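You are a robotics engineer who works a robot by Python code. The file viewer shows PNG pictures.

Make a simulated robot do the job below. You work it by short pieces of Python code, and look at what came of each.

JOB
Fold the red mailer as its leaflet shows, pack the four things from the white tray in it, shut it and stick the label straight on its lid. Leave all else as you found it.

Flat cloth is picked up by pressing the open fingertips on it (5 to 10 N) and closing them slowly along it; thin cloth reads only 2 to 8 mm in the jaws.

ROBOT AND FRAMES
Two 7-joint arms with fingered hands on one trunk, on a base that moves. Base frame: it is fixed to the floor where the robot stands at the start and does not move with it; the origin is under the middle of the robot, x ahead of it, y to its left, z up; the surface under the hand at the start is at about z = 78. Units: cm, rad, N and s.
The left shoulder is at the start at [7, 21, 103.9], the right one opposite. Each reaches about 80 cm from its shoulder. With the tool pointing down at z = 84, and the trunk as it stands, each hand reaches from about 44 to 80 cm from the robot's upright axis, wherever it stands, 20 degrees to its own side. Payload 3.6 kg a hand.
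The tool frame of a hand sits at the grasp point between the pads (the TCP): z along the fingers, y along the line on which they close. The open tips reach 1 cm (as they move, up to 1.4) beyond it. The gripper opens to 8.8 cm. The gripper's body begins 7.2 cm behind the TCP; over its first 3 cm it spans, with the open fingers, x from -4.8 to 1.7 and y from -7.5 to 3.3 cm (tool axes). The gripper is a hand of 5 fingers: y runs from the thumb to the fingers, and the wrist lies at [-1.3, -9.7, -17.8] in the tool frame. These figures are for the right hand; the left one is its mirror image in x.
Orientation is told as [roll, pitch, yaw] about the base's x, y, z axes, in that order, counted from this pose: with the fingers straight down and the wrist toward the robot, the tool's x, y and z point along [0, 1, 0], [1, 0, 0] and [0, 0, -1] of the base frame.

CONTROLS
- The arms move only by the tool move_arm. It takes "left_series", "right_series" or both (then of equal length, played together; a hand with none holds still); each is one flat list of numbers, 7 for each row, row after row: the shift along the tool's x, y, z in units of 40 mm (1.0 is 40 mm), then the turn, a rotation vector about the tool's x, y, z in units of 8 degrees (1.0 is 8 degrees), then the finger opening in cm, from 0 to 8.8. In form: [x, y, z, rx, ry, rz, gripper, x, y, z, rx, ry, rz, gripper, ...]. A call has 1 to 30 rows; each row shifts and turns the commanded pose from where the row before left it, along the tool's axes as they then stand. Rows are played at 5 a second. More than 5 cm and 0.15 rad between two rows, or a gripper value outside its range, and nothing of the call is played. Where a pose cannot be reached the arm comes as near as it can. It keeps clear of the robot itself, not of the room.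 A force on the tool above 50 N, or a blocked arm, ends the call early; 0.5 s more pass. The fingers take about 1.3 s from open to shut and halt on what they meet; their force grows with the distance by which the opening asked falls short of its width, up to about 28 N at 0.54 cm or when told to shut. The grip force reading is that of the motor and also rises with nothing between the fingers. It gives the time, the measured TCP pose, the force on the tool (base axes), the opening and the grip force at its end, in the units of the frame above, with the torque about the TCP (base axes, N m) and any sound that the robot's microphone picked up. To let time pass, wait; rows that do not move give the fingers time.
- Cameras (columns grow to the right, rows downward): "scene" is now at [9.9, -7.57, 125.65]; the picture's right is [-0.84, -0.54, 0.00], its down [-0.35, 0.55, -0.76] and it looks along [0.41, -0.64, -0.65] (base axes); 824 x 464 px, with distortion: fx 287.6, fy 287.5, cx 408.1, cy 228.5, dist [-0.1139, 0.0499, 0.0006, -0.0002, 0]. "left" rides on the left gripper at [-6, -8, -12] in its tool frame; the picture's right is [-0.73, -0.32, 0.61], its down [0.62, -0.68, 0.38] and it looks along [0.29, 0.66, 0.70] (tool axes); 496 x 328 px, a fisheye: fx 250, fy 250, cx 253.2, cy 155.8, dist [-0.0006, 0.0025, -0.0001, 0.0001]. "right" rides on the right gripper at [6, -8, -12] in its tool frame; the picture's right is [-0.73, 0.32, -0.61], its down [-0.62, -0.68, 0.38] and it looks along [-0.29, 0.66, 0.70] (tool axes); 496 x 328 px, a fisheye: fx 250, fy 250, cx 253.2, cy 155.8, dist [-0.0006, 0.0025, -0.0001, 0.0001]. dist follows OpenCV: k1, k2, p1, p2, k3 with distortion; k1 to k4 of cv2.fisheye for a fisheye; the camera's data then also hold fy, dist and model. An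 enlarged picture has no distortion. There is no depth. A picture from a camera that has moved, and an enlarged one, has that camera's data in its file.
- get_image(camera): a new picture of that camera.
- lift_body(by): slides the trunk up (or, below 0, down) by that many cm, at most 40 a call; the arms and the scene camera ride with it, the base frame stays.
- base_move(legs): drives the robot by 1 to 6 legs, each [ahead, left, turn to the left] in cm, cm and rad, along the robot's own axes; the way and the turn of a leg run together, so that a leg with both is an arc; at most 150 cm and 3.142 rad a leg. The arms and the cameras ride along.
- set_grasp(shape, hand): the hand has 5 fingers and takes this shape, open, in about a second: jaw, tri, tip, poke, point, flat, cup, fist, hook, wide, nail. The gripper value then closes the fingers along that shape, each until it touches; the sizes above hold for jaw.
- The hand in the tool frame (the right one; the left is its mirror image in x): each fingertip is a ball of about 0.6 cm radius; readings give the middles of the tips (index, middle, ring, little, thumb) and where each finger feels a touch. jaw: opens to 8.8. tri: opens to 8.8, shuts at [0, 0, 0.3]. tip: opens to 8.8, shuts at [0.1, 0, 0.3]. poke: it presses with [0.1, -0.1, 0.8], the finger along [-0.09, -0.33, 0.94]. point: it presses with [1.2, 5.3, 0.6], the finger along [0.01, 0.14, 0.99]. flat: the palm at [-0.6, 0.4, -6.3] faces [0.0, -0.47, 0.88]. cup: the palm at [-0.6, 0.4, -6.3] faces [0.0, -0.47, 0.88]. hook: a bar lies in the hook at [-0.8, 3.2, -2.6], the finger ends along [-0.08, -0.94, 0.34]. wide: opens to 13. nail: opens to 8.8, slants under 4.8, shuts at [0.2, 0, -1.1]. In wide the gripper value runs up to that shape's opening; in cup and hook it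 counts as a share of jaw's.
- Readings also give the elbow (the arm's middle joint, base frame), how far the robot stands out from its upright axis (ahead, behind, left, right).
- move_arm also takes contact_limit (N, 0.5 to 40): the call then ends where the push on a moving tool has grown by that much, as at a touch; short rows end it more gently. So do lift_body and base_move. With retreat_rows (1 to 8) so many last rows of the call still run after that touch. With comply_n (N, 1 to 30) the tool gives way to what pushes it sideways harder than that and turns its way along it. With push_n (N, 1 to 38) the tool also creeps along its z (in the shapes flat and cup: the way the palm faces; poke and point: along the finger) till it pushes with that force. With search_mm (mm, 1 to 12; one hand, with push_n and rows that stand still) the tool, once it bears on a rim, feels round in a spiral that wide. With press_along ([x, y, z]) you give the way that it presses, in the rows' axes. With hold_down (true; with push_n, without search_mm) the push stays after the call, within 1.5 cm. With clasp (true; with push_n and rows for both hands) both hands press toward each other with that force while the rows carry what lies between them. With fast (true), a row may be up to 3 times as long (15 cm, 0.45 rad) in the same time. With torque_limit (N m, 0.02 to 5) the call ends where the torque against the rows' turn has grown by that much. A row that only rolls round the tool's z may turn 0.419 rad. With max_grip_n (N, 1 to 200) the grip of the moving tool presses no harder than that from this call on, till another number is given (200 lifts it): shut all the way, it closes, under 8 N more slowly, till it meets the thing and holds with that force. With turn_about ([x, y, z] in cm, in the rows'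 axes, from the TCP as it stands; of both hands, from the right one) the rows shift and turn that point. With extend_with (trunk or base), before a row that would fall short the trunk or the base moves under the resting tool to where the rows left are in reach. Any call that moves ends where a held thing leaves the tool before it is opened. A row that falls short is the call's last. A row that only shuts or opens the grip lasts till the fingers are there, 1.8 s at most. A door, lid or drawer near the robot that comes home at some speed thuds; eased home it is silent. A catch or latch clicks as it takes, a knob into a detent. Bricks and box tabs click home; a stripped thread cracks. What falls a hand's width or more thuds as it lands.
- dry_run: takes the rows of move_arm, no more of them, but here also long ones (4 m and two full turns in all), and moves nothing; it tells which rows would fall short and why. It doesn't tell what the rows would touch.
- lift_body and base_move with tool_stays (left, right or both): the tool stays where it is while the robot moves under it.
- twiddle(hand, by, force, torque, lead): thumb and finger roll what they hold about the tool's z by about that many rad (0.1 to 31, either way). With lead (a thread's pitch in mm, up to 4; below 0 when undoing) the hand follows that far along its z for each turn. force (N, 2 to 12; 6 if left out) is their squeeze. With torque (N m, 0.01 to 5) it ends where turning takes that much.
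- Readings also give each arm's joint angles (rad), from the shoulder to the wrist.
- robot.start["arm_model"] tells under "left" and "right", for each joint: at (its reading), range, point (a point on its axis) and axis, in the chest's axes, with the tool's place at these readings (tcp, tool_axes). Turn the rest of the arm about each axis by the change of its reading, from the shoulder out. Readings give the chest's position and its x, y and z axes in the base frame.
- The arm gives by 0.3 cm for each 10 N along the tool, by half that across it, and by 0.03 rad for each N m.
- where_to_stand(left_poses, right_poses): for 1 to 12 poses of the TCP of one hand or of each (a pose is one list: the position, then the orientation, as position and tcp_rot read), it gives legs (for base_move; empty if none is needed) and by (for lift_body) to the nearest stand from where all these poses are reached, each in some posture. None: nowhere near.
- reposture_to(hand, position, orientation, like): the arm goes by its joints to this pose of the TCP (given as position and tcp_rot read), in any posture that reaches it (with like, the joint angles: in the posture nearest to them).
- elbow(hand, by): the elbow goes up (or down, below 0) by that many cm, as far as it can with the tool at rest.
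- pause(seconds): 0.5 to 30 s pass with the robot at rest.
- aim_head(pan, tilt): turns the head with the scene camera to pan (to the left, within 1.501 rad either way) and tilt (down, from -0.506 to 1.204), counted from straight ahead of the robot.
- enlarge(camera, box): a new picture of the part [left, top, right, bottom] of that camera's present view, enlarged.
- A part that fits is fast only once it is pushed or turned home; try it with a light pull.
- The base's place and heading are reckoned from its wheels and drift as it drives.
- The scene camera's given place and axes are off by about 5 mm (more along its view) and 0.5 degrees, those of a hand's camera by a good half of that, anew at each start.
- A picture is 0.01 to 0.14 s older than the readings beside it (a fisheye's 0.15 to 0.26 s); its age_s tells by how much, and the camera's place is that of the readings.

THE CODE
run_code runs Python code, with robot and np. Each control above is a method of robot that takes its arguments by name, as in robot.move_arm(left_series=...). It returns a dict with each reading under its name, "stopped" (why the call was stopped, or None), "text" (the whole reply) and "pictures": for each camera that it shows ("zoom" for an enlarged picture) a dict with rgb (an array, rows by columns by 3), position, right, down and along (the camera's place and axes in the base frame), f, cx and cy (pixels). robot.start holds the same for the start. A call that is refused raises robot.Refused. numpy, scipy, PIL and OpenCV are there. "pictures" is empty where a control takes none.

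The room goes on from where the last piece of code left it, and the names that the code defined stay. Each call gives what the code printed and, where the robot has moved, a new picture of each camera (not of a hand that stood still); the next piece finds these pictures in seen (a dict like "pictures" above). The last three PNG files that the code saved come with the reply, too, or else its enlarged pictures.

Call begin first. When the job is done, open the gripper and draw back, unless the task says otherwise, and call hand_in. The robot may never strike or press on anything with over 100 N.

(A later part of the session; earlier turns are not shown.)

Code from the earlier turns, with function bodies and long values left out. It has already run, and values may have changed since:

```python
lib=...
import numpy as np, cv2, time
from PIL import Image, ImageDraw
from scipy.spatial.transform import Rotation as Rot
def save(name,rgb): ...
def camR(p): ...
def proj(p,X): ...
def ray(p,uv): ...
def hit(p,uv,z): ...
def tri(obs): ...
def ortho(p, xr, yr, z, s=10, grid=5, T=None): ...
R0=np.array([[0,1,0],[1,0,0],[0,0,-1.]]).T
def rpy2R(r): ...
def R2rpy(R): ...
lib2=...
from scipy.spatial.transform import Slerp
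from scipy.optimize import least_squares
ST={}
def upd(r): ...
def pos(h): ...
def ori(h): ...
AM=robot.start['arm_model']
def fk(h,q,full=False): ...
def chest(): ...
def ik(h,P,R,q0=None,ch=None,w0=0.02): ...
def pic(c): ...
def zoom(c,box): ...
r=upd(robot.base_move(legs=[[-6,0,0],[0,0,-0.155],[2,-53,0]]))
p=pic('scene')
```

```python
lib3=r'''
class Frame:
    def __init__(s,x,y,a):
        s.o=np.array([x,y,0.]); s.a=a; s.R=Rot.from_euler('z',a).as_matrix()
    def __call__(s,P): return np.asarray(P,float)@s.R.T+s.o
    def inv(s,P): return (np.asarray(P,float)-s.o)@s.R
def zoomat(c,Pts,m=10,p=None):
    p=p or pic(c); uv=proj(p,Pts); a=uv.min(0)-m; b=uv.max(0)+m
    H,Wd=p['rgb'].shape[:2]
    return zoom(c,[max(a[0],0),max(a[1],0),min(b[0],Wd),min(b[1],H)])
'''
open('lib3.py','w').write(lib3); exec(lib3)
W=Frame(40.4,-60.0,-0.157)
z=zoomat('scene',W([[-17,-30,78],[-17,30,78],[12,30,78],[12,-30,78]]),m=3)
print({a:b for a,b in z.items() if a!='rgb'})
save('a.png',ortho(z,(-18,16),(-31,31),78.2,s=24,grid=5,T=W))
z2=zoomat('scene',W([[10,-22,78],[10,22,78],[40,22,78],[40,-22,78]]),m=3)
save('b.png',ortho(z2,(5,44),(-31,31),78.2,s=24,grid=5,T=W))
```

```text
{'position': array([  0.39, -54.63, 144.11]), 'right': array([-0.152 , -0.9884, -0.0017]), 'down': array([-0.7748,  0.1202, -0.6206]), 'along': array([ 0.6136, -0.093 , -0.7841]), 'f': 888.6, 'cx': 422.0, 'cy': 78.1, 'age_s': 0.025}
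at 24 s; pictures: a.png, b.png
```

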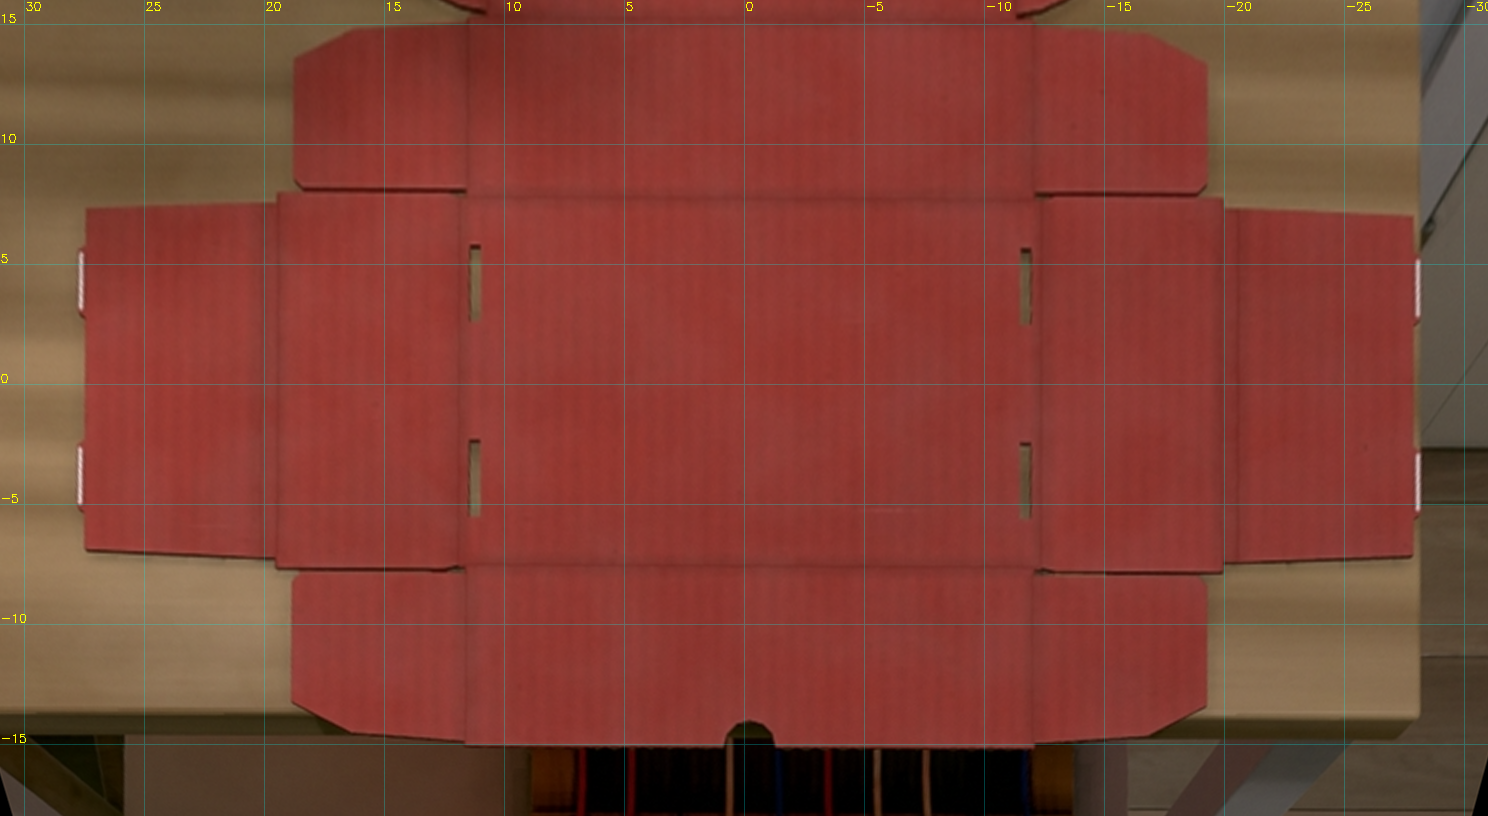

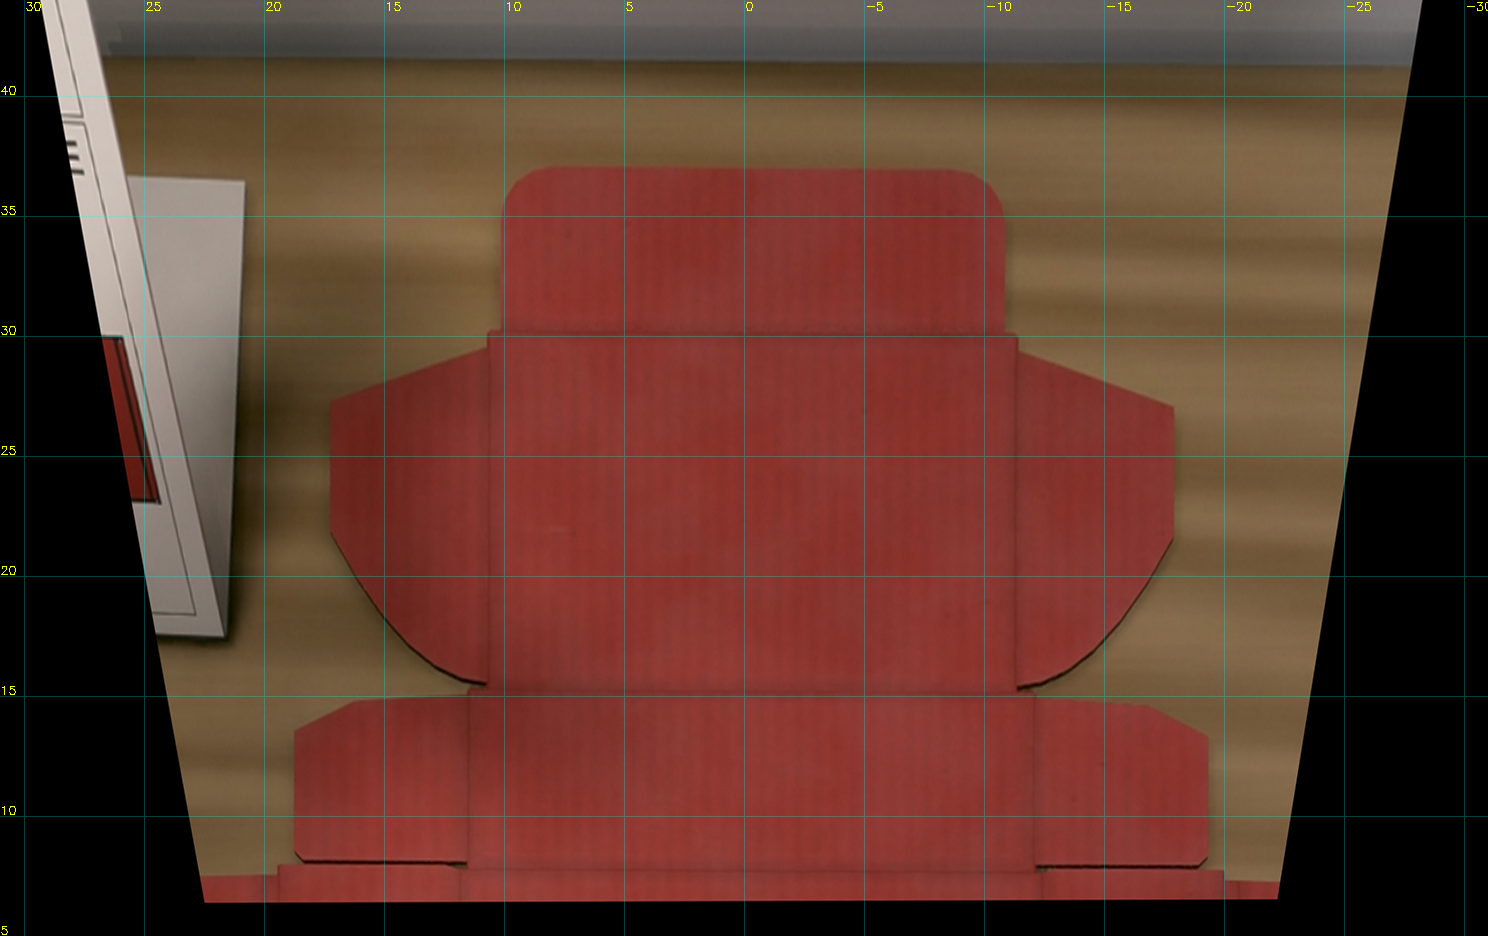

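```python
W=Frame(*W([0.05,-0.27,0])[:2],-0.157-0.006)
print(W.o,W.a)
def Rw(yaw=0,pitch=0,roll=0):
    # tool down; pitch>0 tips the fingers toward tool +y ; yaw about vertical (deg)
    return W.R@Rot.from_euler('z',yaw,degrees=True).as_matrix()@Rot.from_euler('y',-pitch,degrees=True).as_matrix()@Rot.from_euler('x',roll,degrees=True).as_matrix()@R0
upd(robot.pause(seconds=0.5))
c,C=chest(); print(W.inv(c))
for h in ('left','right'):
    p_,r_=fk(h,ST[h+'_joint angles']); print(h,C@p_+c,pos(h))
rng=np.random.default_rng(0)
def allik(h,P,R,n=12,ch=None):
    rg=np.array(AM[h]['range']); out=[]
    for i in range(n):
        q0=rng.uniform(rg[:,0],rg[:,1]); q,e=ik(h,P,R,q0,ch,w0=0.001)
        if e<0.2:
            cc,CC=ch if ch is not None else chest()
            el=W.inv(CC@fk(h,q,True)[2][3]+cc); out.append((np.round(q,2),np.round(el,0),round(float(np.min(np.minimum(q-rg[:,0],rg[:,1]-q))),2)))
    return sorted(out,key=lambda t:-t[2])
for h,s in(('right',-1),('left',1)):
  for yaw in (0,-s*45,-s*90):
    print(h,yaw)
    for o in allik(h,W([0,s*8,84]),Rw(yaw))[:3]: print('  ',o)
```

```text
[ 40.40716897 -60.27449701   0.        ] -0.163
[-53.24920279  -1.07093463 123.9       ]
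left [ 41.23487346 -65.06512012 133.48480509] [ 41.43 -65.27 133.35]
right [  11.92991073 -101.73383949  111.63639423] [  12.09 -101.89  111.56]
right 0
   (array([ 1.52,  0.36, -2.26,  1.67, -2.54,  0.93, -1.23]), array([-17., -30., 121.]), 0.31)
   (array([ 1.56,  0.34, -2.31,  1.67,  0.61, -0.9 ,  1.95]), array([-17., -30., 122.]), 0.26)
   (array([ 1.24,  0.5 , -1.86,  1.67, -2.64,  1.09, -1.54]), array([-20., -34., 114.]), 0.23)
right 45
   (array([ 0.59,  0.48, -0.84,  1.57,  0.77, -1.01, -0.06]), array([-29., -34., 102.]), 0.4)
   (array([ 1.12,  0.64, -1.65,  1.57, -2.2 ,  0.62, -2.75]), array([-22., -38., 112.]), 0.25)
   (array([ 0.42,  0.28, -0.52,  1.57,  0.62, -1.18, -0.28]), array([-32., -29.,  98.]), 0.24)
right 90
   (array([ 1.21,  0.51, -1.71,  1.21, -1.12,  0.8 ,  1.97]), array([-20., -34., 114.]), 0.61)
   (array([ 0.91,  0.47, -1.16,  1.21, -1.57,  1.08,  2.04]), array([-23., -33., 107.]), 0.34)
   (array([ 0.83,  0.44, -1.01,  1.21, -1.68,  1.16,  2.04]), array([-24., -32., 106.]), 0.26)
left 0
   (array([ 1.42,  0.46, -2.1 ,  1.67,  0.56, -0.97,  1.76]), array([-19.,  32., 118.]), 0.44)
   (array([ 1.53,  0.39, -2.26,  1.67,  0.59, -0.9 ,  1.89]), array([-18.,  30., 121.]), 0.31)
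   (array([ 1.14,  0.55, -1.71,  1.67,  0.46, -1.11,  1.48]), array([-22.,  34., 112.]), 0.31)
left -45
   (array([ 1.03,  0.65, -1.52,  1.57,  0.98, -0.67,  0.26]), array([-24.,  37., 111.]), 0.75)
   (array([ 1.35,  0.61, -1.98,  1.57, -2.14,  0.44, -2.6 ]), array([-21.,  36., 117.]), 0.4)
   (array([ 0.32, -0.02, -0.13,  1.57,  0.41, -1.36, -0.64]), array([-34.,  19.,  96.]), 0.05)
left -90
   (array([ 1.21,  0.52, -1.7 ,  1.19, -1.11,  0.83,  1.92]), array([-21.,  33., 114.]), 0.58)
   (array([ 1.42,  0.45, -2.1 ,  1.19, -0.67,  0.67,  1.73]), array([-19.,  32., 118.]), 0.46)
   (array([ 1.01,  0.51, -1.33,  1.19, -1.41,  1.  ,  1.99]), array([-23.,  33., 109.]), 0.41)
at 24 s; pictures: scene
```

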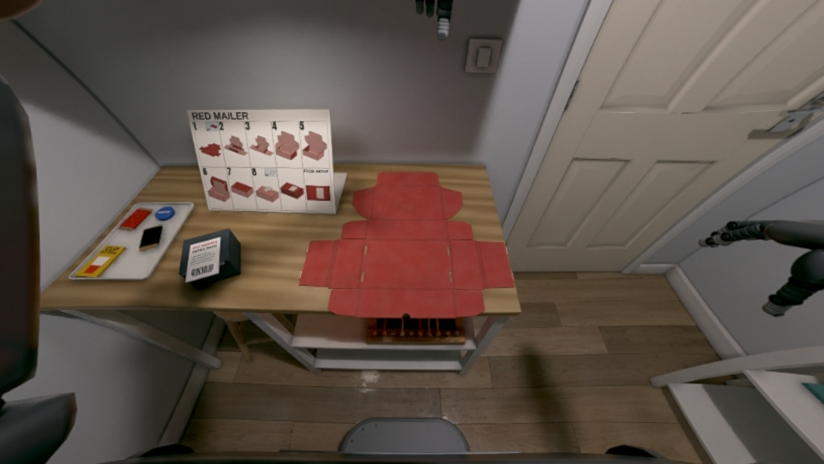

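```python
lib4=r'''
GRIP={'left':8.8,'right':8.8}
CMD={}
def sync(h=None):
    for k in ([h] if h else ['left','right']): CMD[k]=(pos(k),ori(k))
def short(r,hs=('left','right')):
    s=''
    for h in hs:
        s+='%s W=%s F=%s w=%.2f g=%.1f | '%(h[0].upper(),np.round(W.inv(pos(h)),2),np.round(np.array(ST[h+'_ft_force'])@W.R,1),ST[h+'_width'],ST[h+'_finger_force'])
    ex=[l for l in r['text'].split('\n') if any(k in l.lower() for k in('touch','sound','short','heard','click','thud','stop','mean'))]
    print(s,'STOP:'+str(r['stopped']) if r['stopped'] else '',ex if ex else '')
def interp(a,b,n):
    sl=Slerp([0,1],Rot.from_matrix([a[1],b[1]]))
    return [(a[0]+(b[0]-a[0])*t,sl(t).as_matrix(),a[2]+(b[2]-a[2])*t) for t in np.arange(1,n+1)/n]
def nsteps(a,b,step,rstep):
    return max(1,int(np.ceil(max(np.linalg.norm(b[0]-a[0])/step,Rot.from_matrix(a[1].T@b[1]).magnitude()/rstep)-1e-6)))
def rows_of(start,path):
    out=[]; P,R=start[:2]
    for p,r,g in path:
        out+=list(R.T@(p-P)/4)+list(Rot.from_matrix(R.T@r).as_rotvec()/np.radians(8))+[float(g)]
        P,R=p,r
    return [float(x) for x in out]
def move(left=None,right=None,step=2.5,rstep=0.12,hold=0,quiet=False,dry=False,**kw):
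    # left/right: lists of waypoints (P in W, R in base or None, grip or None), played together
    wp={h:w for h,w in(('left',left),('right',right)) if w is not None}
    n=max(len(w) for w in wp.values()); cur={h:(CMD[h][0],CMD[h][1],GRIP[h]) for h in wp}; path={h:[] for h in wp}
    for i in range(n):
        nx={}
        for h,w in wp.items():
            if i<len(w):
                e=tuple(w[i])+(None,)*(3-len(w[i]))
                nx[h]=(cur[h][0] if e[0] is None else W(e[0]),cur[h][1] if e[1] is None else e[1],cur[h][2] if e[2] is None else e[2])
            else: nx[h]=cur[h]
        k=max(nsteps(cur[h],nx[h],step,rstep) for h in wp)
        for h in wp: path[h]+=interp(cur[h],nx[h],k)
        cur=nx
    for h in wp: path[h]+=[cur[h]]*hold
    N=len(next(iter(path.values())))
    if dry:
        idx=np.unique(np.linspace(0,N-1,min(N,30)).round().astype(int))
        r=robot.dry_run(**{h+'_series':rows_of(CMD[h],[path[h][i] for i in idx]) for h in wp}); print(r['text']); return r
    for s in range(0,N,30):
        a={h+'_series':rows_of(CMD[h],path[h][s:s+30]) for h in wp}
        r=upd(robot.move_arm(**a,**kw))
        bad=False
        for h in wp:
            e=path[h][min(s+30,N)-1]; CMD[h]=(e[0],e[1]); GRIP[h]=e[2]
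            d=np.linalg.norm(pos(h)-e[0]); da=Rot.from_matrix(ori(h).T@e[1]).magnitude()
            if r['stopped'] or 'push_n' in kw or 'comply_n' in kw: sync(h)
            elif d>0.7 or da>0.06: print('OFF',h,round(d,2),round(da,3)); sync(h); bad=True
        if r['stopped'] or bad: break
    if not quiet or r['stopped']: short(r,tuple(wp))
    return r
def repost(h,P,R,like):
    q,e=ik(h,W(P),R,like)
    r=upd(robot.reposture_to(hand=h,position=[float(x) for x in W(P)],orientation=[float(x) for x in R2rpy(R)],like=[float(x) for x in q]))
    sync(h); short(r,(h,)); print(ST[h+'_joint angles']); return r
def shape(h,s):
    r=upd(robot.set_grasp(shape=s,hand=h)); GRIP[h]=min(13 if s=='wide' else 8.8,round(ST[h+'_width']+.04,1)); return r
def tips(h): return W.inv(pos(h)+np.array(ST[h+'_fingertips'])@ori(h).T)
'''
open('lib4.py','w').write(lib4); exec(lib4)
sync()
repost('right',[-8,-16,104],Rw(45),[0.9,0.6,-1.3,1.7,0.9,-0.8,0.2])
repost('left',[-8,16,108],Rw(-45),[0.9,0.6,-1.3,1.7,0.9,-0.8,0.2])
```

```text
R W=[ -7.89 -15.9  104.  ] F=[-0.1 -0.5 -0.5] w=8.76 g=0.1 |   
[1.079, 1.08, -1.075, 2.211, 1.227, -1.126, 0.316]
L W=[ -8.04  15.95 107.99] F=[-0.3 -0.   0.4] w=8.80 g=0.0 |   
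[1.196, 1.101, -1.066, 2.187, 1.372, -1.173, 0.258]
at 33 s; pictures: scene, right, left
```

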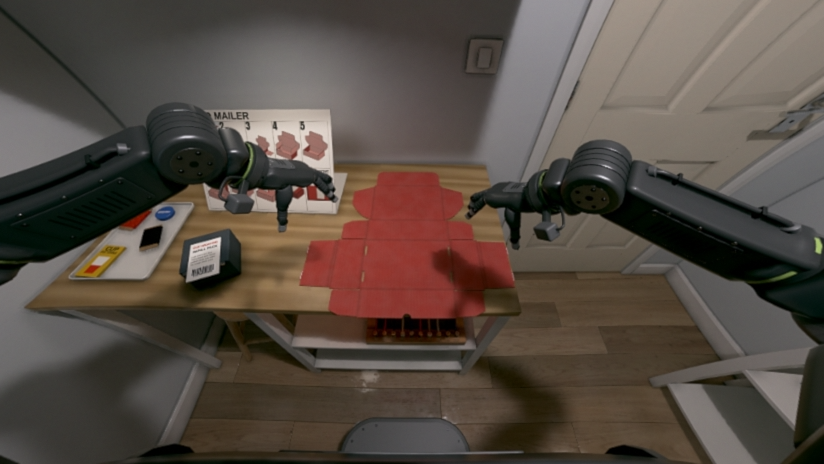

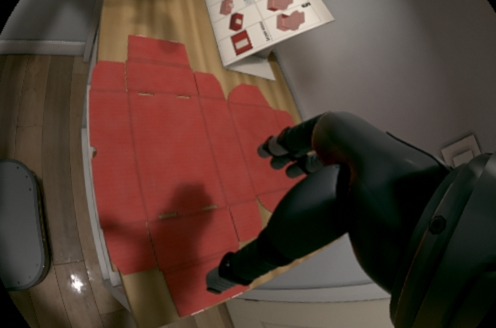

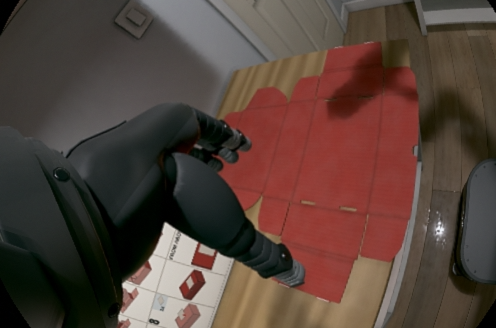

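```python
Rv=Rw(90)@Rot.from_euler('y',20,degrees=True).as_matrix()
print(W.R.T@Rv)
if (W.R.T@Rv)[2,0]<0: Rv=Rw(90)@Rot.from_euler('y',-20,degrees=True).as_matrix()
move(left=[([-8,26,110],None)])
r=move(right=[([-12,-4,104],Rv)])
print(ST['right_joint angles'])
def toolview(p,h,x0=0,s=22,yr=(-14,11),zr=(-20,4)):
    ys=np.arange(yr[1],yr[0],-1/s); zs=np.arange(zr[0],zr[1],1/s); Y,Z=np.meshgrid(ys,zs)
    P=np.stack([np.full_like(Y,x0),Y,Z],-1)@ori(h).T+pos(h); uv=proj(p,P).astype(np.float32)
    im=cv2.remap(np.ascontiguousarray(p['rgb']),uv[...,0],uv[...,1],cv2.INTER_CUBIC)
    im=(255*(im/255.)**0.55).astype(np.uint8); ov=im.copy()
    for y in range(yr[0],yr[1]):
        if y%2==0: c=int((yr[1]-y)*s); cv2.line(ov,(c,0),(c,9999),(0,255,255),1); cv2.putText(im,str(y),(c,10),0,.35,(255,255,0))
    for z in range(zr[0],zr[1]):
        if z%2==0: c=int((z-zr[0])*s); cv2.line(ov,(0,c),(9999,c),(0,255,255),1); cv2.putText(im,str(z),(0,c),0,.35,(255,255,0))
    im=cv2.addWeighted(im,.8,ov,.2,0)
    for t in ST[h+'_fingertips']:
        X=pos(h)+ori(h)@np.array(t); o=np.array(p['position']); a=ori(h).T@(o-pos(h)); b=np.array(t); k=(x0-a[0])/(b[0]-a[0]); q=a+k*(b-a)
        cv2.circle(im,(int((yr[1]-q[1])*s),int((q[2]-zr[0])*s)),3,(0,255,0),-1)
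    return im
def handzoom(h):
    return zoomat('scene',np.array([[0,-14,-20],[0,11,-20],[0,11,4],[0,-14,4]])@ori(h).T+pos(h),m=0)
ims=[]
for s,g in [('jaw',8.8),('jaw',0),('point',None),('poke',None),('flat',None),('nail',4.0)]:
    shape('right',s)
    if g is not None: move(right=[(None,None,g)],hold=3,quiet=True)
    print(s,ST['right_width'],ST['right_fingertips'])
    im=toolview(handzoom('right'),'right'); cv2.putText(im,s,(30,40),0,1,(255,255,255),2); ims.append(im)
save('a.png',np.vstack([np.hstack(ims[:3]),np.hstack(ims[3:])]))
```

```text
[[-9.39692621e-01  2.09119242e-16 -3.42020143e-01]
 [ 1.85570315e-16  1.00000000e+00  7.04841401e-17]
 [ 3.42020143e-01  0.00000000e+00 -9.39692621e-01]]
L W=[ -7.92  26.22 110.04] F=[-0.5 -0.2  0.5] w=8.80 g=0.1 |   
R W=[-12.24  -4.   103.8 ] F=[ 0.1 -0.1  0.2] w=8.76 g=0.0 |   
[1.286, 0.668, -1.326, 1.789, 1.95, -1.244, -0.429]
jaw 8.76 [[0.52, 4.87, 0.24], [-0.95, 5.07, 0.34], [-2.3, 4.93, 0.02], [-3.6, 4.79, -1.54], [0.06, -4.99, 0.11]]
jaw 0.0 [[0.53, -0.01, 0.25], [-0.85, 0.2, 0.2], [-2.28, 0.21, -0.04], [-3.57, 0.31, -0.95], [-0.08, 0.31, -0.02]]
point 0.0 [[1.19, 5.49, -0.12], [-0.83, -0.76, -4.33], [-2.06, -0.73, -4.89], [-3.04, -0.91, -4.98], [1.57, 2.93, -2.39]]
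poke 0.0 [[0.08, 0.63, 0.47], [-0.66, -0.32, -3.84], [-2.11, -0.6, -4.28], [-3.33, -0.72, -4.57], [0.88, 0.18, -3.27]]
flat 0.0 [[0.93, 7.82, -1.77], [-0.93, 8.69, -1.29], [-2.74, 7.84, -1.46], [-4.65, 5.57, -2.32], [3.61, 4.6, -3.91]]
nail 4.13 [[0.1, 2.58, -1.09], [-0.83, -0.31, -3.94], [-2.1, -0.6, -4.63], [-3.08, -0.66, -5.22], [0.06, -2.7, -1.23]]
at 51 s; pictures: scene, right, left, a.png
```

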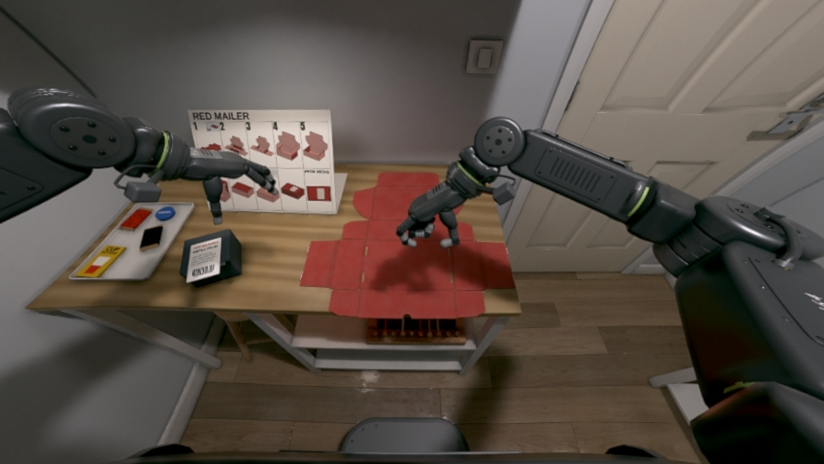

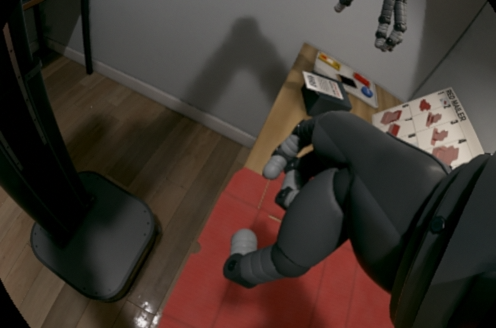

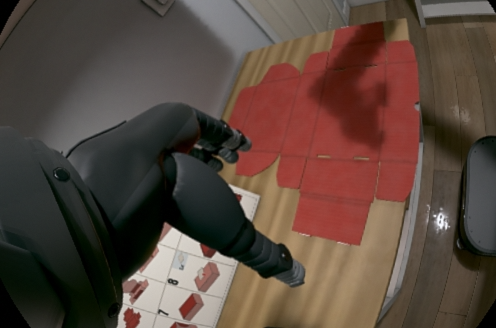

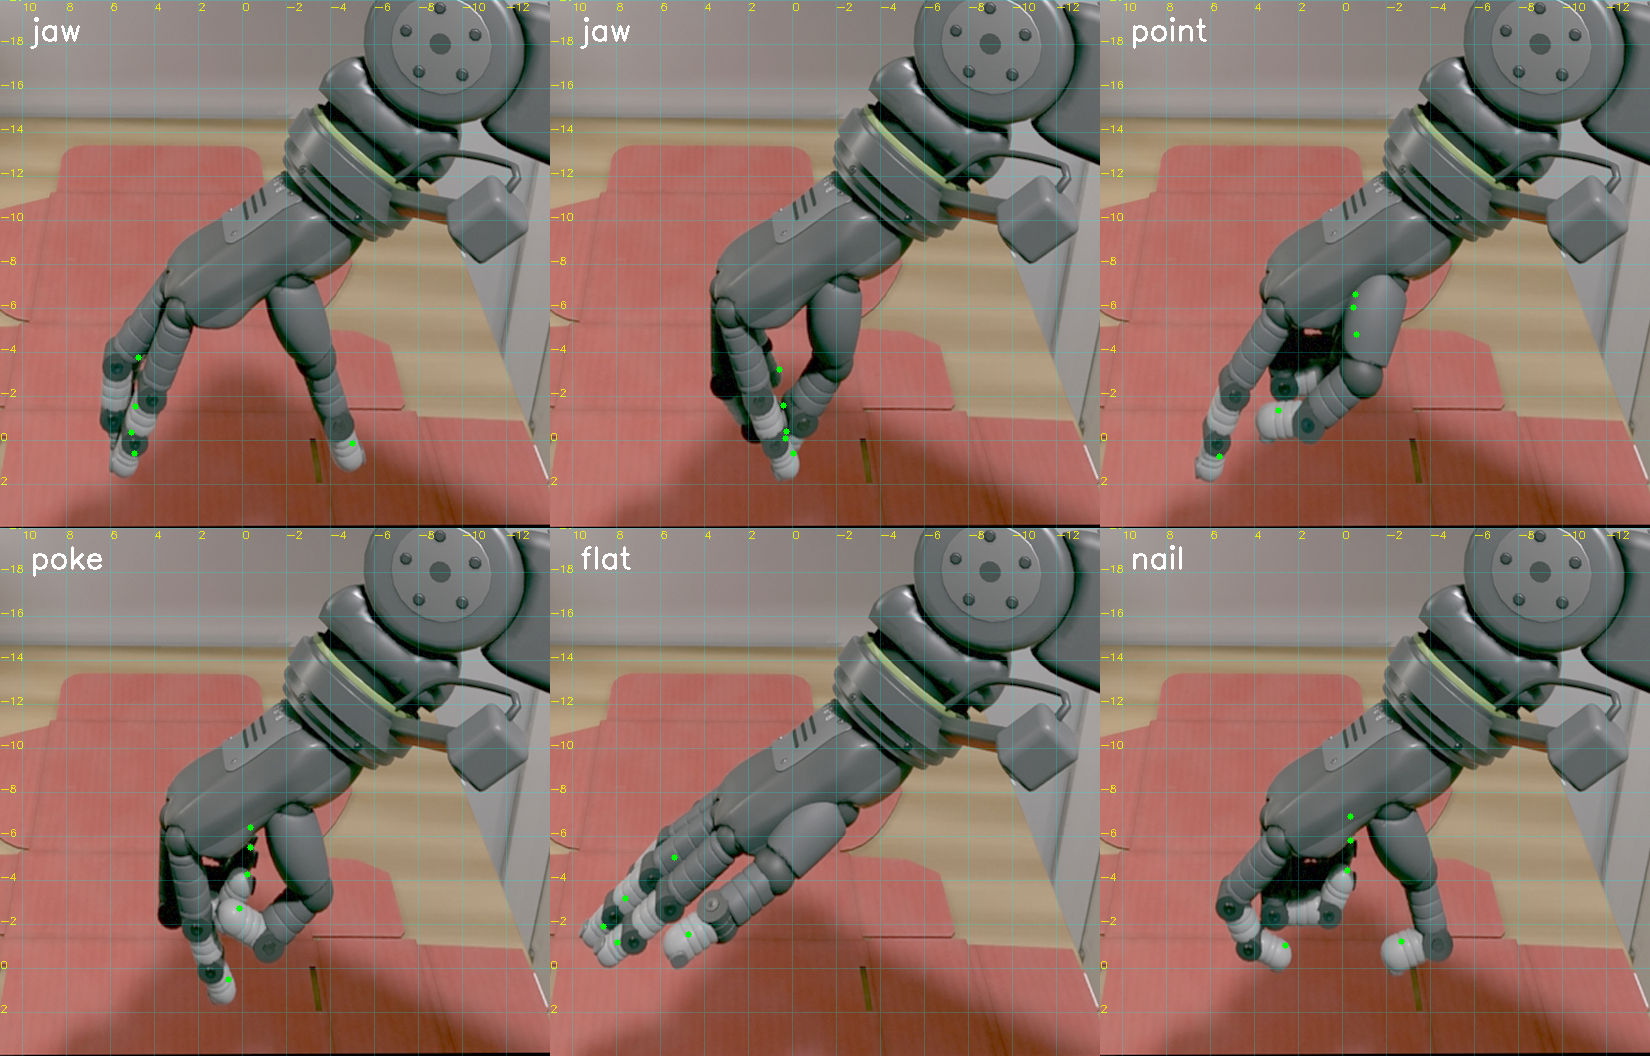

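```python
ims=[]
for s,gs in [('point',[8.8,0]),('poke',[8.8,0]),('flat',[8.8,0]),('hook',[8.8,4]),('tip',[8.8,2,0]),('nail',[4.8,2,0]),('wide',[13]),('tri',[3])]:
    shape('right',s)
    for g in gs:
        GRIP['right']=g; move(right=[(None,None,g)],hold=3,quiet=True)
        print(s,g,ST['right_width'],ST['right_fingertips'])
        if (s,g) in [('hook',8.8),('tip',2),('nail',2),('nail',0),('wide',13),('tri',3)]:
            im=toolview(handzoom('right'),'right',yr=(-9,9),zr=(-10,3),s=28); cv2.putText(im,s+str(g),(30,40),0,1,(255,255,255),2); ims.append(im)
save('a.png',np.vstack([np.hstack(ims[:3]),np.hstack(ims[3:])]))
```

```text
point 8.8 8.06 [[1.13, 5.14, 0.01], [-0.78, -0.53, -4.67], [-2.05, -0.75, -5.34], [-3.06, -0.77, -5.61], [1.51, 2.61, -2.23]]
point 0 8.06 [[1.13, 5.14, 0.01], [-0.78, -0.53, -4.67], [-2.05, -0.75, -5.34], [-3.06, -0.77, -5.61], [1.51, 2.61, -2.23]]
poke 8.8 0.01 [[0.18, -0.06, 0.22], [-0.74, -0.34, -3.84], [-2.18, -0.66, -4.57], [-3.14, -0.71, -5.2], [0.44, -0.38, -3.4]]
poke 0 0.01 [[0.18, -0.06, 0.22], [-0.74, -0.34, -3.84], [-2.18, -0.66, -4.57], [-3.14, -0.71, -5.2], [0.44, -0.38, -3.4]]
flat 8.8 0.01 [[1.03, 7.75, -1.68], [-0.87, 8.88, -1.59], [-2.72, 8.17, -2.02], [-4.6, 6.42, -3.07], [3.54, 4.74, -3.82]]
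flat 0 0.01 [[1.03, 7.75, -1.68], [-0.87, 8.88, -1.59], [-2.72, 8.17, -2.02], [-4.6, 6.42, -3.07], [3.54, 4.74, -3.82]]
hook 8.8 3.99 [[0.72, 2.87, -1.42], [-0.87, 3.12, -0.8], [-2.39, 2.59, -1.29], [-3.94, 1.77, -2.49], [4.09, 3.97, -3.54]]
hook 4 1.79 [[0.6, 0.79, -3.05], [-0.9, 0.91, -2.61], [-2.27, 0.56, -3.01], [-3.82, 0.23, -3.97], [4.09, 3.97, -3.54]]
tip 8.8 7.96 [[0.07, 4.54, 0.26], [-0.69, -0.32, -3.97], [-2.06, -0.62, -4.57], [-3.02, -0.67, -5.14], [0.0, -4.98, 0.15]]
tip 2 2.1 [[-0.03, 1.57, 0.27], [-0.69, -0.32, -3.97], [-2.16, -0.58, -4.67], [-3.09, -0.68, -5.23], [-0.06, -1.54, 0.22]]
tip 0 0.0 [[0.6, -2.07, -1.05], [-0.84, 0.34, -4.45], [-2.13, -0.61, -5.33], [-2.99, -0.65, -5.77], [-0.17, 1.44, -0.66]]
nail 4.8 4.83 [[-0.05, 3.06, -1.13], [-0.71, -0.32, -3.9], [-2.11, -0.57, -4.72], [-3.12, -0.67, -5.24], [0.04, -2.98, -1.1]]
nail 2 1.95 [[0.1, 1.6, -1.02], [-0.78, -0.48, -4.01], [-2.11, -0.57, -4.72], [-3.12, -0.67, -5.24], [0.26, -1.76, -1.11]]
nail 0 0.0 [[0.4, 0.23, -1.08], [-0.72, -0.34, -4.66], [-2.04, -0.56, -5.15], [-2.97, -0.57, -5.63], [0.21, -0.37, -1.17]]
wide 13 12.91 [[0.53, 7.01, -1.2], [-0.87, 7.06, -1.08], [-2.36, 7.12, -1.4], [-3.83, 6.42, -2.91], [0.13, -7.13, -1.32]]
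tri 3 2.94 [[0.72, 2.1, 0.34], [-0.69, 2.15, 0.38], [-2.13, -0.58, -4.56], [-3.14, -0.73, -5.13], [0.05, -2.26, 0.2]]
at 88 s; pictures: scene, right, a.png
```

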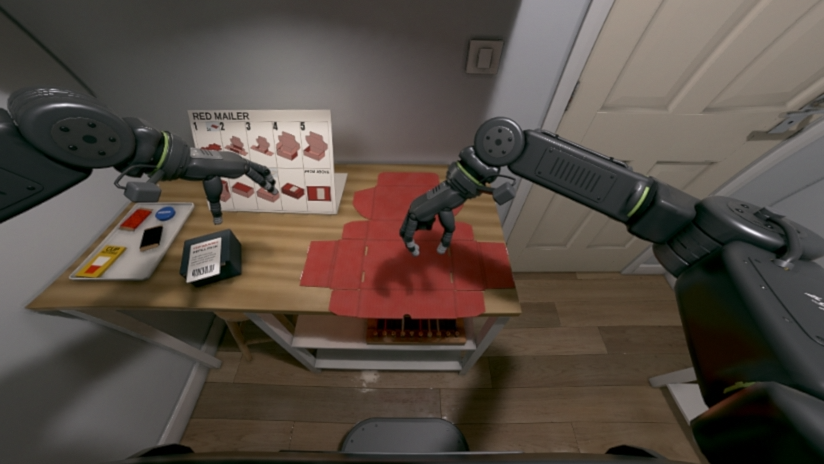

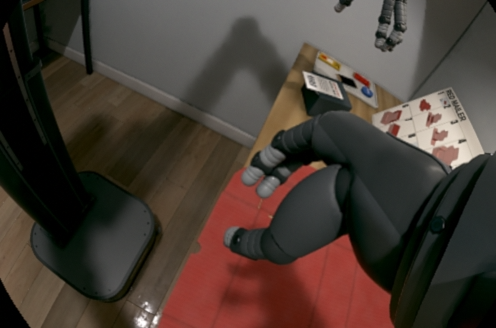

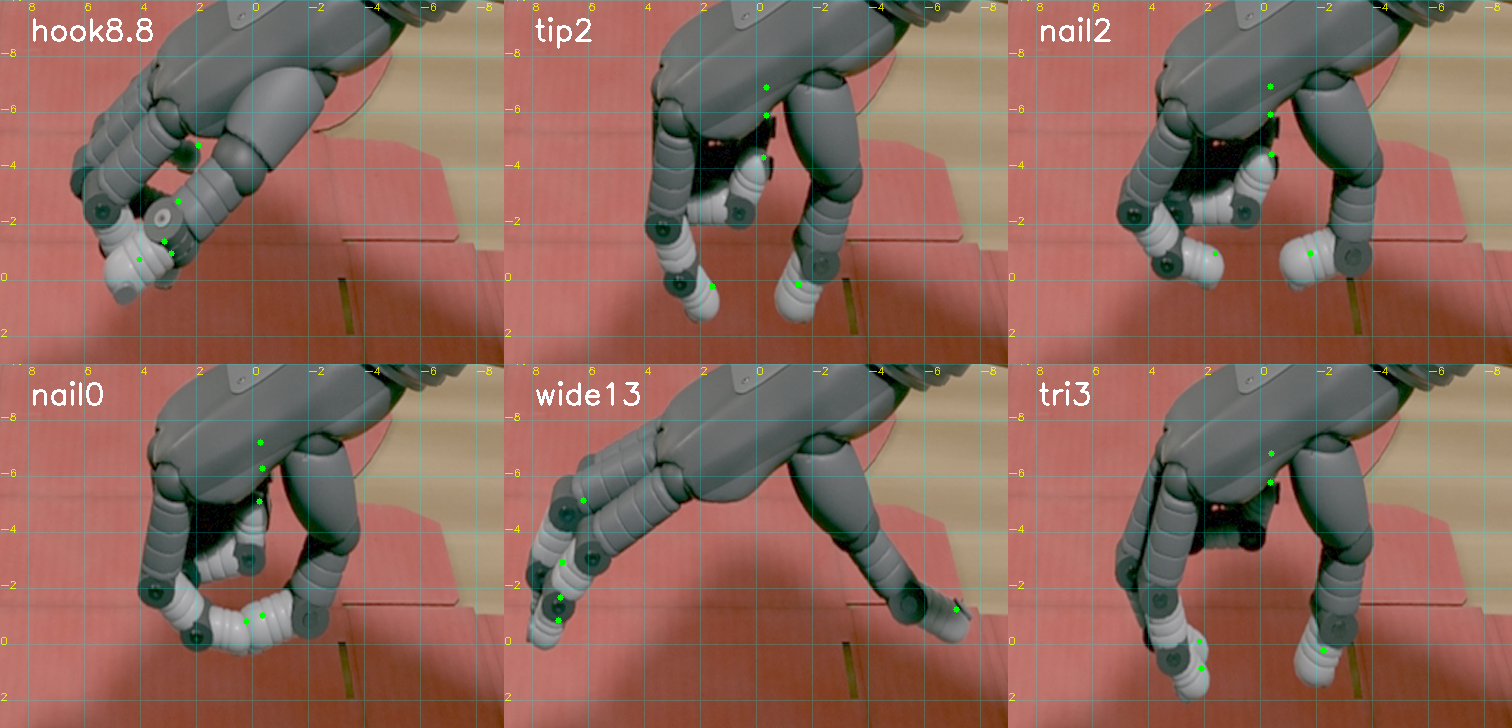

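```python
PT={'right':np.array([1.13,5.14,0.01]),'left':np.array([-1.13,5.14,0.01])}
def at(h,P,R,loc=None):
    loc=PT[h] if loc is None else np.asarray(loc,float)
    return (np.asarray(P,float)-W.R.T@R@loc,R)
shape('right','point'); GRIP['right']=8.8
R1=Rw(75,0)
move(right=[at('right',[-11,-23,90],R1),at('right',[-11,-23,80.5],R1)])
r=move(right=[at('right',[-11,-23,77.5],R1)],step=0.3,contact_limit=1.5)
print(r['text'])
print(tips('right'))
CAL=[]
def calshot(h,i=0):
    upd(robot.pause(seconds=0.5))
    X=pos(h)+ori(h)@np.array(ST[h+'_fingertips'][i]); p=pic('scene'); uv=proj(p,X)
    z=zoom('scene',[uv[0]-27,uv[1]-15,uv[0]+27,uv[1]+15]); CAL.append((z,X)); return z
calshot('right')
move(right=[at('right',[-11,-23,84],R1)])
```

```text
R W=[-11.37 -28.55  80.71] F=[-0.7 -0.2  0.1] w=8.07 g=0.1 |   
R W=[-11.37 -28.5   78.35] F=[-0.4  0.   1.4] w=8.07 g=0.1 |  STOP:stopped in row 9 (right hand): the force on the tool changed by as much as was asked; the commanded pose now lies on the row's line, as far along as the tool got ['right_touch: [[1.22, 5.34, 0.54], -, -, -, -]', "stopped in row 9 (right hand): the force on the tool changed by as much as was asked; the commanded pose now lies on the row's line, as far along as the tool got"]
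clock: 96.3
left_position: [36.99, -33.07, 109.93]
left_tcp_rot: [-0.005, 0.001, -0.95]
left_ft_force: [-0.2, 0.7, -0.3]
left_ft_torque: [0.02, -0.01, 0.01]
left_width: 8.8
left_finger_force: 0.0
left_shape: jaw
left_fingertips: [[-0.54, 4.92, 0.2], [0.9, 4.93, 0.31], [2.35, 5.01, -0.03], [3.61, 4.82, -1.64], [0.05, -4.99, 0.1]]
left_joint angles: [1.155, 1.353, -0.97, 2.07, 1.656, -1.14, -0.108]
left_elbow: [11.0, -5.06, 121.72]
right_position: [24.56, -86.55, 78.35]
right_tcp_rot: [0.002, 0.005, 1.154]
right_ft_force: [-0.4, 0.1, 1.4]
right_ft_torque: [0.05, -0.05, -0.04]
right_width: 8.07
right_finger_force: 0.1
right_shape: point
right_fingertips: [[1.21, 5.31, 0.03], [-0.79, -0.55, -4.73], [-2.15, -0.81, -5.21], [-3.12, -0.76, -5.66], [1.51, 2.6, -2.28]]
right_touch: [[1.22, 5.34, 0.54], -, -, -, -]
right_joint angles: [0.752, 1.126, -1.395, 1.576, 1.937, -0.668, -1.299]
right_elbow: [-1.76, -102.23, 112.68]
right joints allow a turn about the tool's z of: [0.349, -2.618]
trunk travel left (down, up): [-77.4, 16.6]
robot x, y, heading: [-12.31, -52.48, -0.157]
stands out: [52.6, 26.7, 57.5, 54.0]
chest position: [-12.22, -52.33, 123.74]
chest axes: [[0.9882, -0.1532, -0.0023], [0.1532, 0.9882, -0.0001], [0.0023, -0.0003, 1.0]]
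head pan, tilt: [0.002, 0.899]
stopped in row 9 (right hand): the force on the tool changed by as much as was asked; the commanded pose now lies on the row's line, as far along as the tool got
[[-11.21125503 -23.05535891  78.29587051]
 [-10.73145398 -29.20910216  83.08110142]
 [ -9.47877425 -29.80017009  83.5596745 ]
 [ -8.52586137 -29.99337741  84.007478  ]
 [-12.17469118 -25.59316771  80.61998695]]
R W=[-11.15 -28.23  84.26] F=[-0.1  0.5 -0.4] w=8.07 g=0.0 |
at 98 s; pictures: scene, right, 112_zoom.png
```

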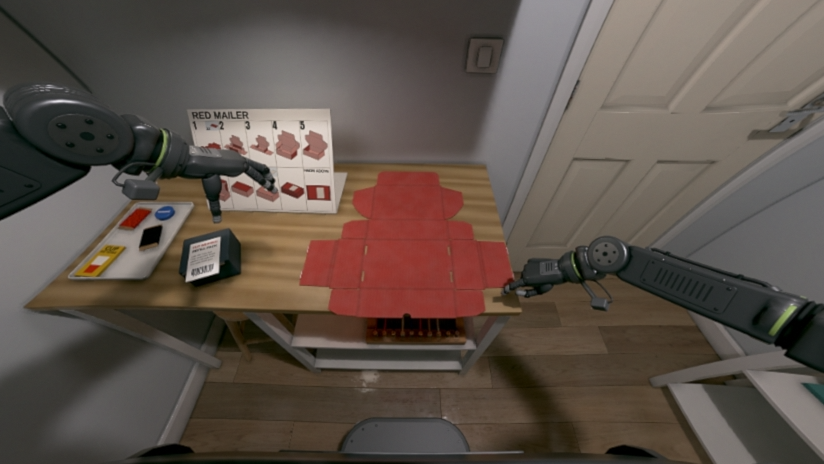

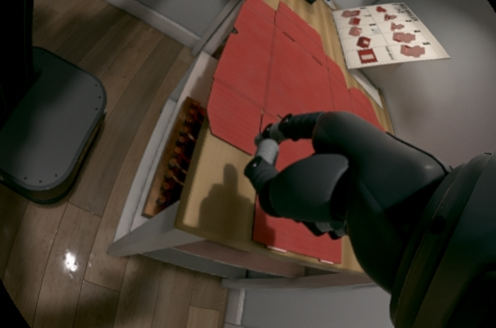

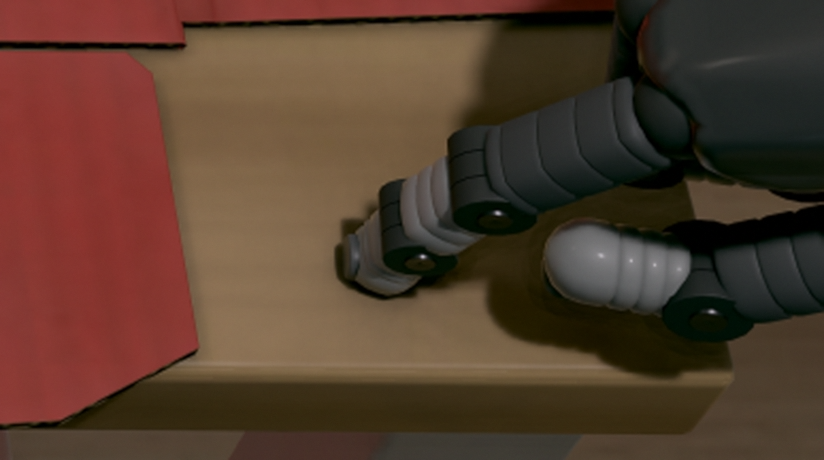

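```python
ZT=77.75
CAL=[]
sync()
R2=Rw(80,35)
move(right=[at('right',[-11,-23,90],R1)],quiet=True)
for P in ([-10,-18,88],[10,-12,88],[0,0,100]):
    move(right=[at('right',P,R2)],quiet=True); calshot('right')
move(right=[at('right',[-10,-22,95],R2)],quiet=True)
shape('left','point'); GRIP['left']=8.8
R3=Rw(-70,35)
for P in ([0,8,102],[8,4,92],[-10,14,92]):
    move(left=[at('left',P,R3)],quiet=True); calshot('left')
ims=[]
for z,X in CAL:
    im=(255*(z['rgb']/255.)**0.6).astype(np.uint8); uv=proj(z,X); d=np.linalg.norm(X-z['position']); rad=0.58*z['f']/d
    u0,v0=int(uv[0])-120,int(uv[1])-120
    im=cv2.resize(im[v0:v0+240,u0:u0+240],None,fx=2,fy=2,interpolation=cv2.INTER_CUBIC)
    cv2.circle(im,(int((uv[0]-u0)*2),int((uv[1]-v0)*2)),int(rad*2),(0,255,0),1); ims.append(im); print(uv,rad,d)
save('a.png',np.vstack([np.hstack(ims[:3]),np.hstack(ims[3:])]))
```

```text
OFF right 4.3 0.007
[408.61308395 235.05703281] 35.715357037472124 66.22473345341105
[410.32684148 238.32779118] 32.074019702430405 73.74317350752185
[419.23109088 244.46450668] 39.74549384304894 59.50963923961042
[417.87381254 236.74794985] 40.07089598035825 59.02638167011242
[418.45359781 230.90937404] 33.3101871053752 71.00650598321994
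[415.93206825 238.17612725] 38.15722684366368 61.98668497820269
at 120 s; pictures: scene, right, left, a.png
```

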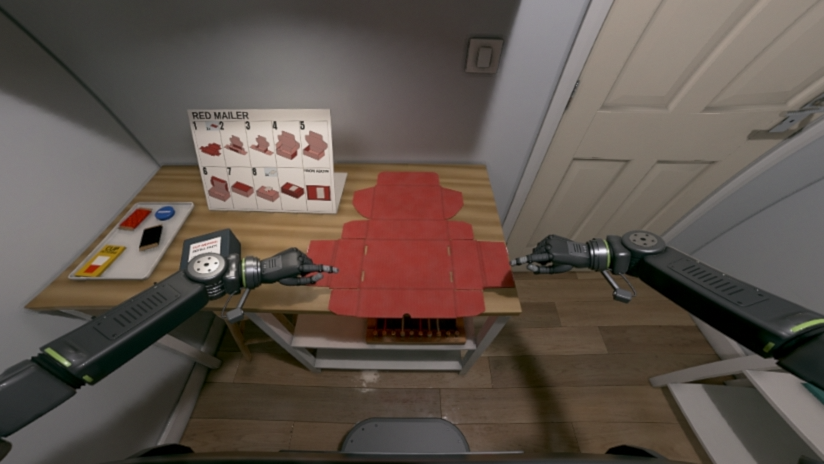

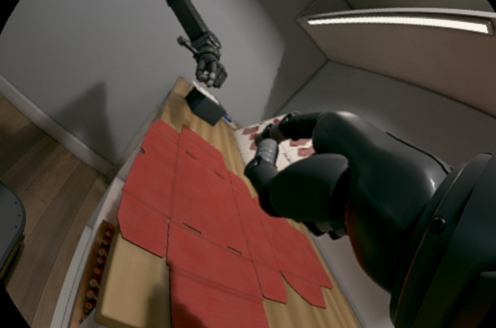

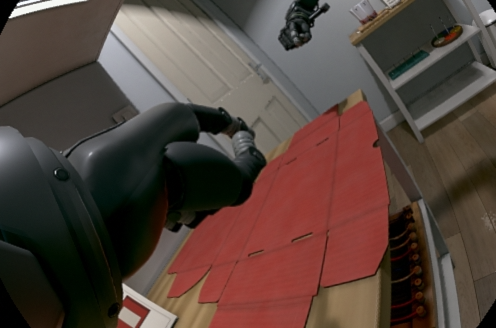

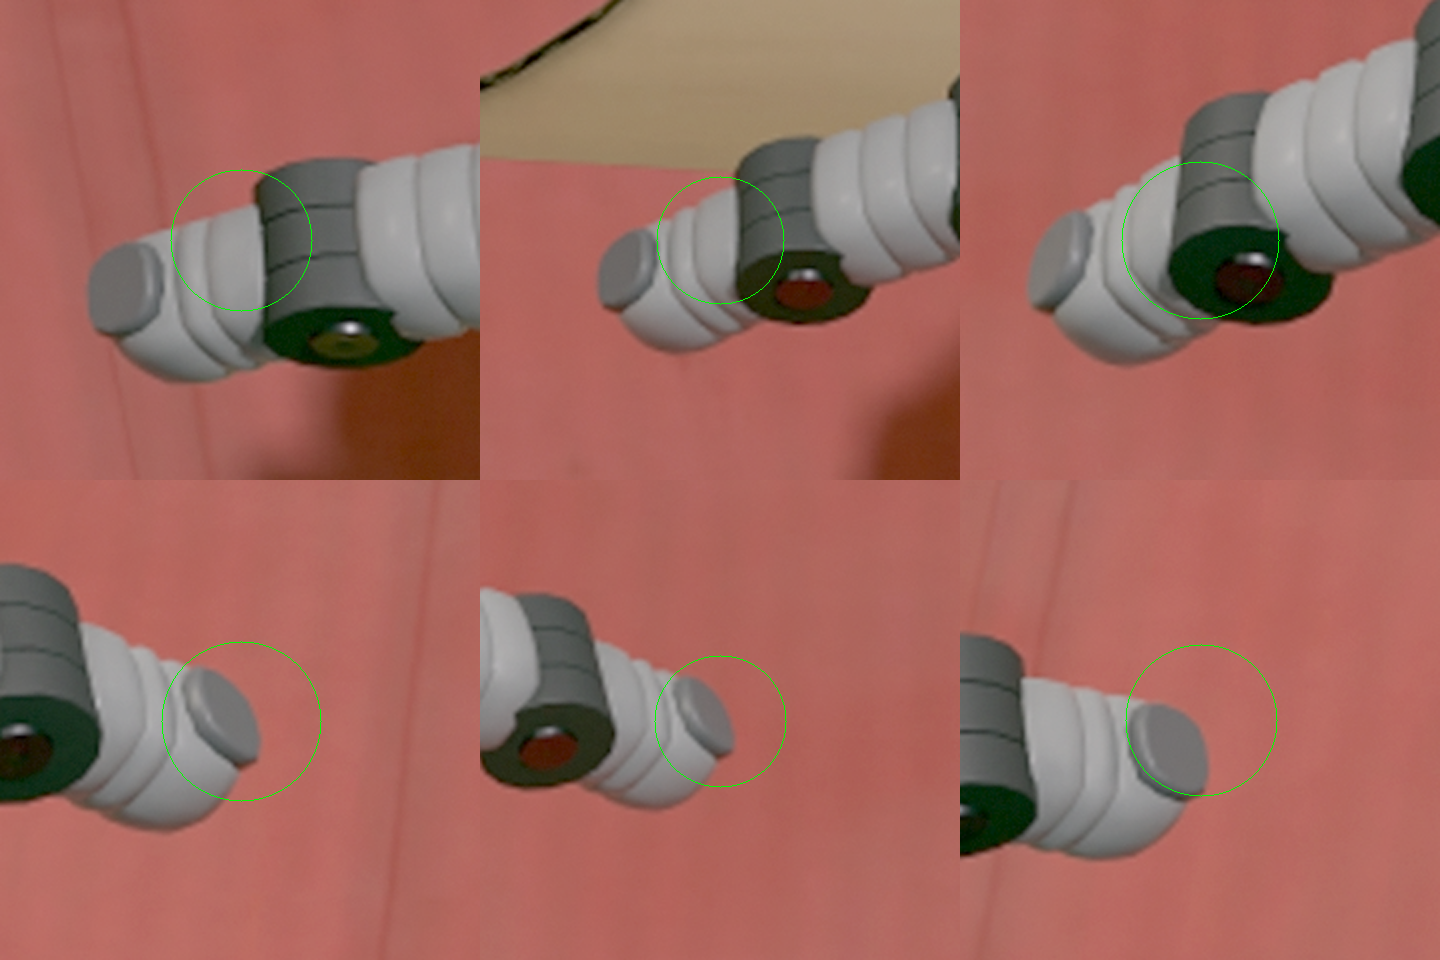

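```python
offs=np.array([[-55,65],[-40,45],[-70,43],[-75,27],[-65,22],[-95,58]])/2
obs=[(z,X,proj(z,X)+o) for (z,X),o in zip(CAL,offs)]
def corr(p,c):
    q=dict(p); R=camR(p); q['position']=np.array(p['position'])+R.T@c[:3]
    R2=Rot.from_rotvec(c[3:]).as_matrix().T@R; q['right'],q['down'],q['along']=R2; return q
def f(c):
    e=[(proj(corr(z,c),X)-uv)*np.linalg.norm(X-z['position'])/z['f']/0.1 for z,X,uv in obs]
    return np.r_[np.concatenate(e),c[:3]/np.array([.4,.4,.7]),c[3:]/0.007]
s=least_squares(f,np.zeros(6)); print(s.x,np.round(s.fun*.1,2)[:12])
CC={'scene':s.x,'left':np.zeros(6),'right':np.zeros(6)}
def pic(c): return corr(robot.get_image(camera=c)['pictures'][c],CC[c])
def zoom(c,box): return corr(robot.enlarge(camera=c,box=[int(b) for b in box])['pictures']['zoom'],CC[c])
move(left=[at('left',[-10,26,98],R3)],right=[at('right',[-10,-26,98],R2)])
z=zoomat('scene',W([[-17,-30,78],[-17,30,78],[12,30,78],[12,-30,78]]),m=3)
save('a.png',ortho(z,(-18,16),(-31,31),ZT+.2,s=24,grid=5,T=W))
```

```text
[ 0.26950516 -0.24294737  0.63172717  0.00130148  0.00360478 -0.00371478] [ 0.05 -0.01 -0.07 -0.03  0.03 -0.04 -0.02  0.03  0.02  0.08  0.   -0.06]
L W=[-10.72  30.41  94.9 ] F=[ 0.2 -0.2 -0.5] w=0.00 g=0.0 | R W=[ -9.48 -30.19  95.22] F=[-0.  -0.4  0.1] w=8.07 g=0.1 |
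at 122 s; pictures: scene, right, left, a.png
```

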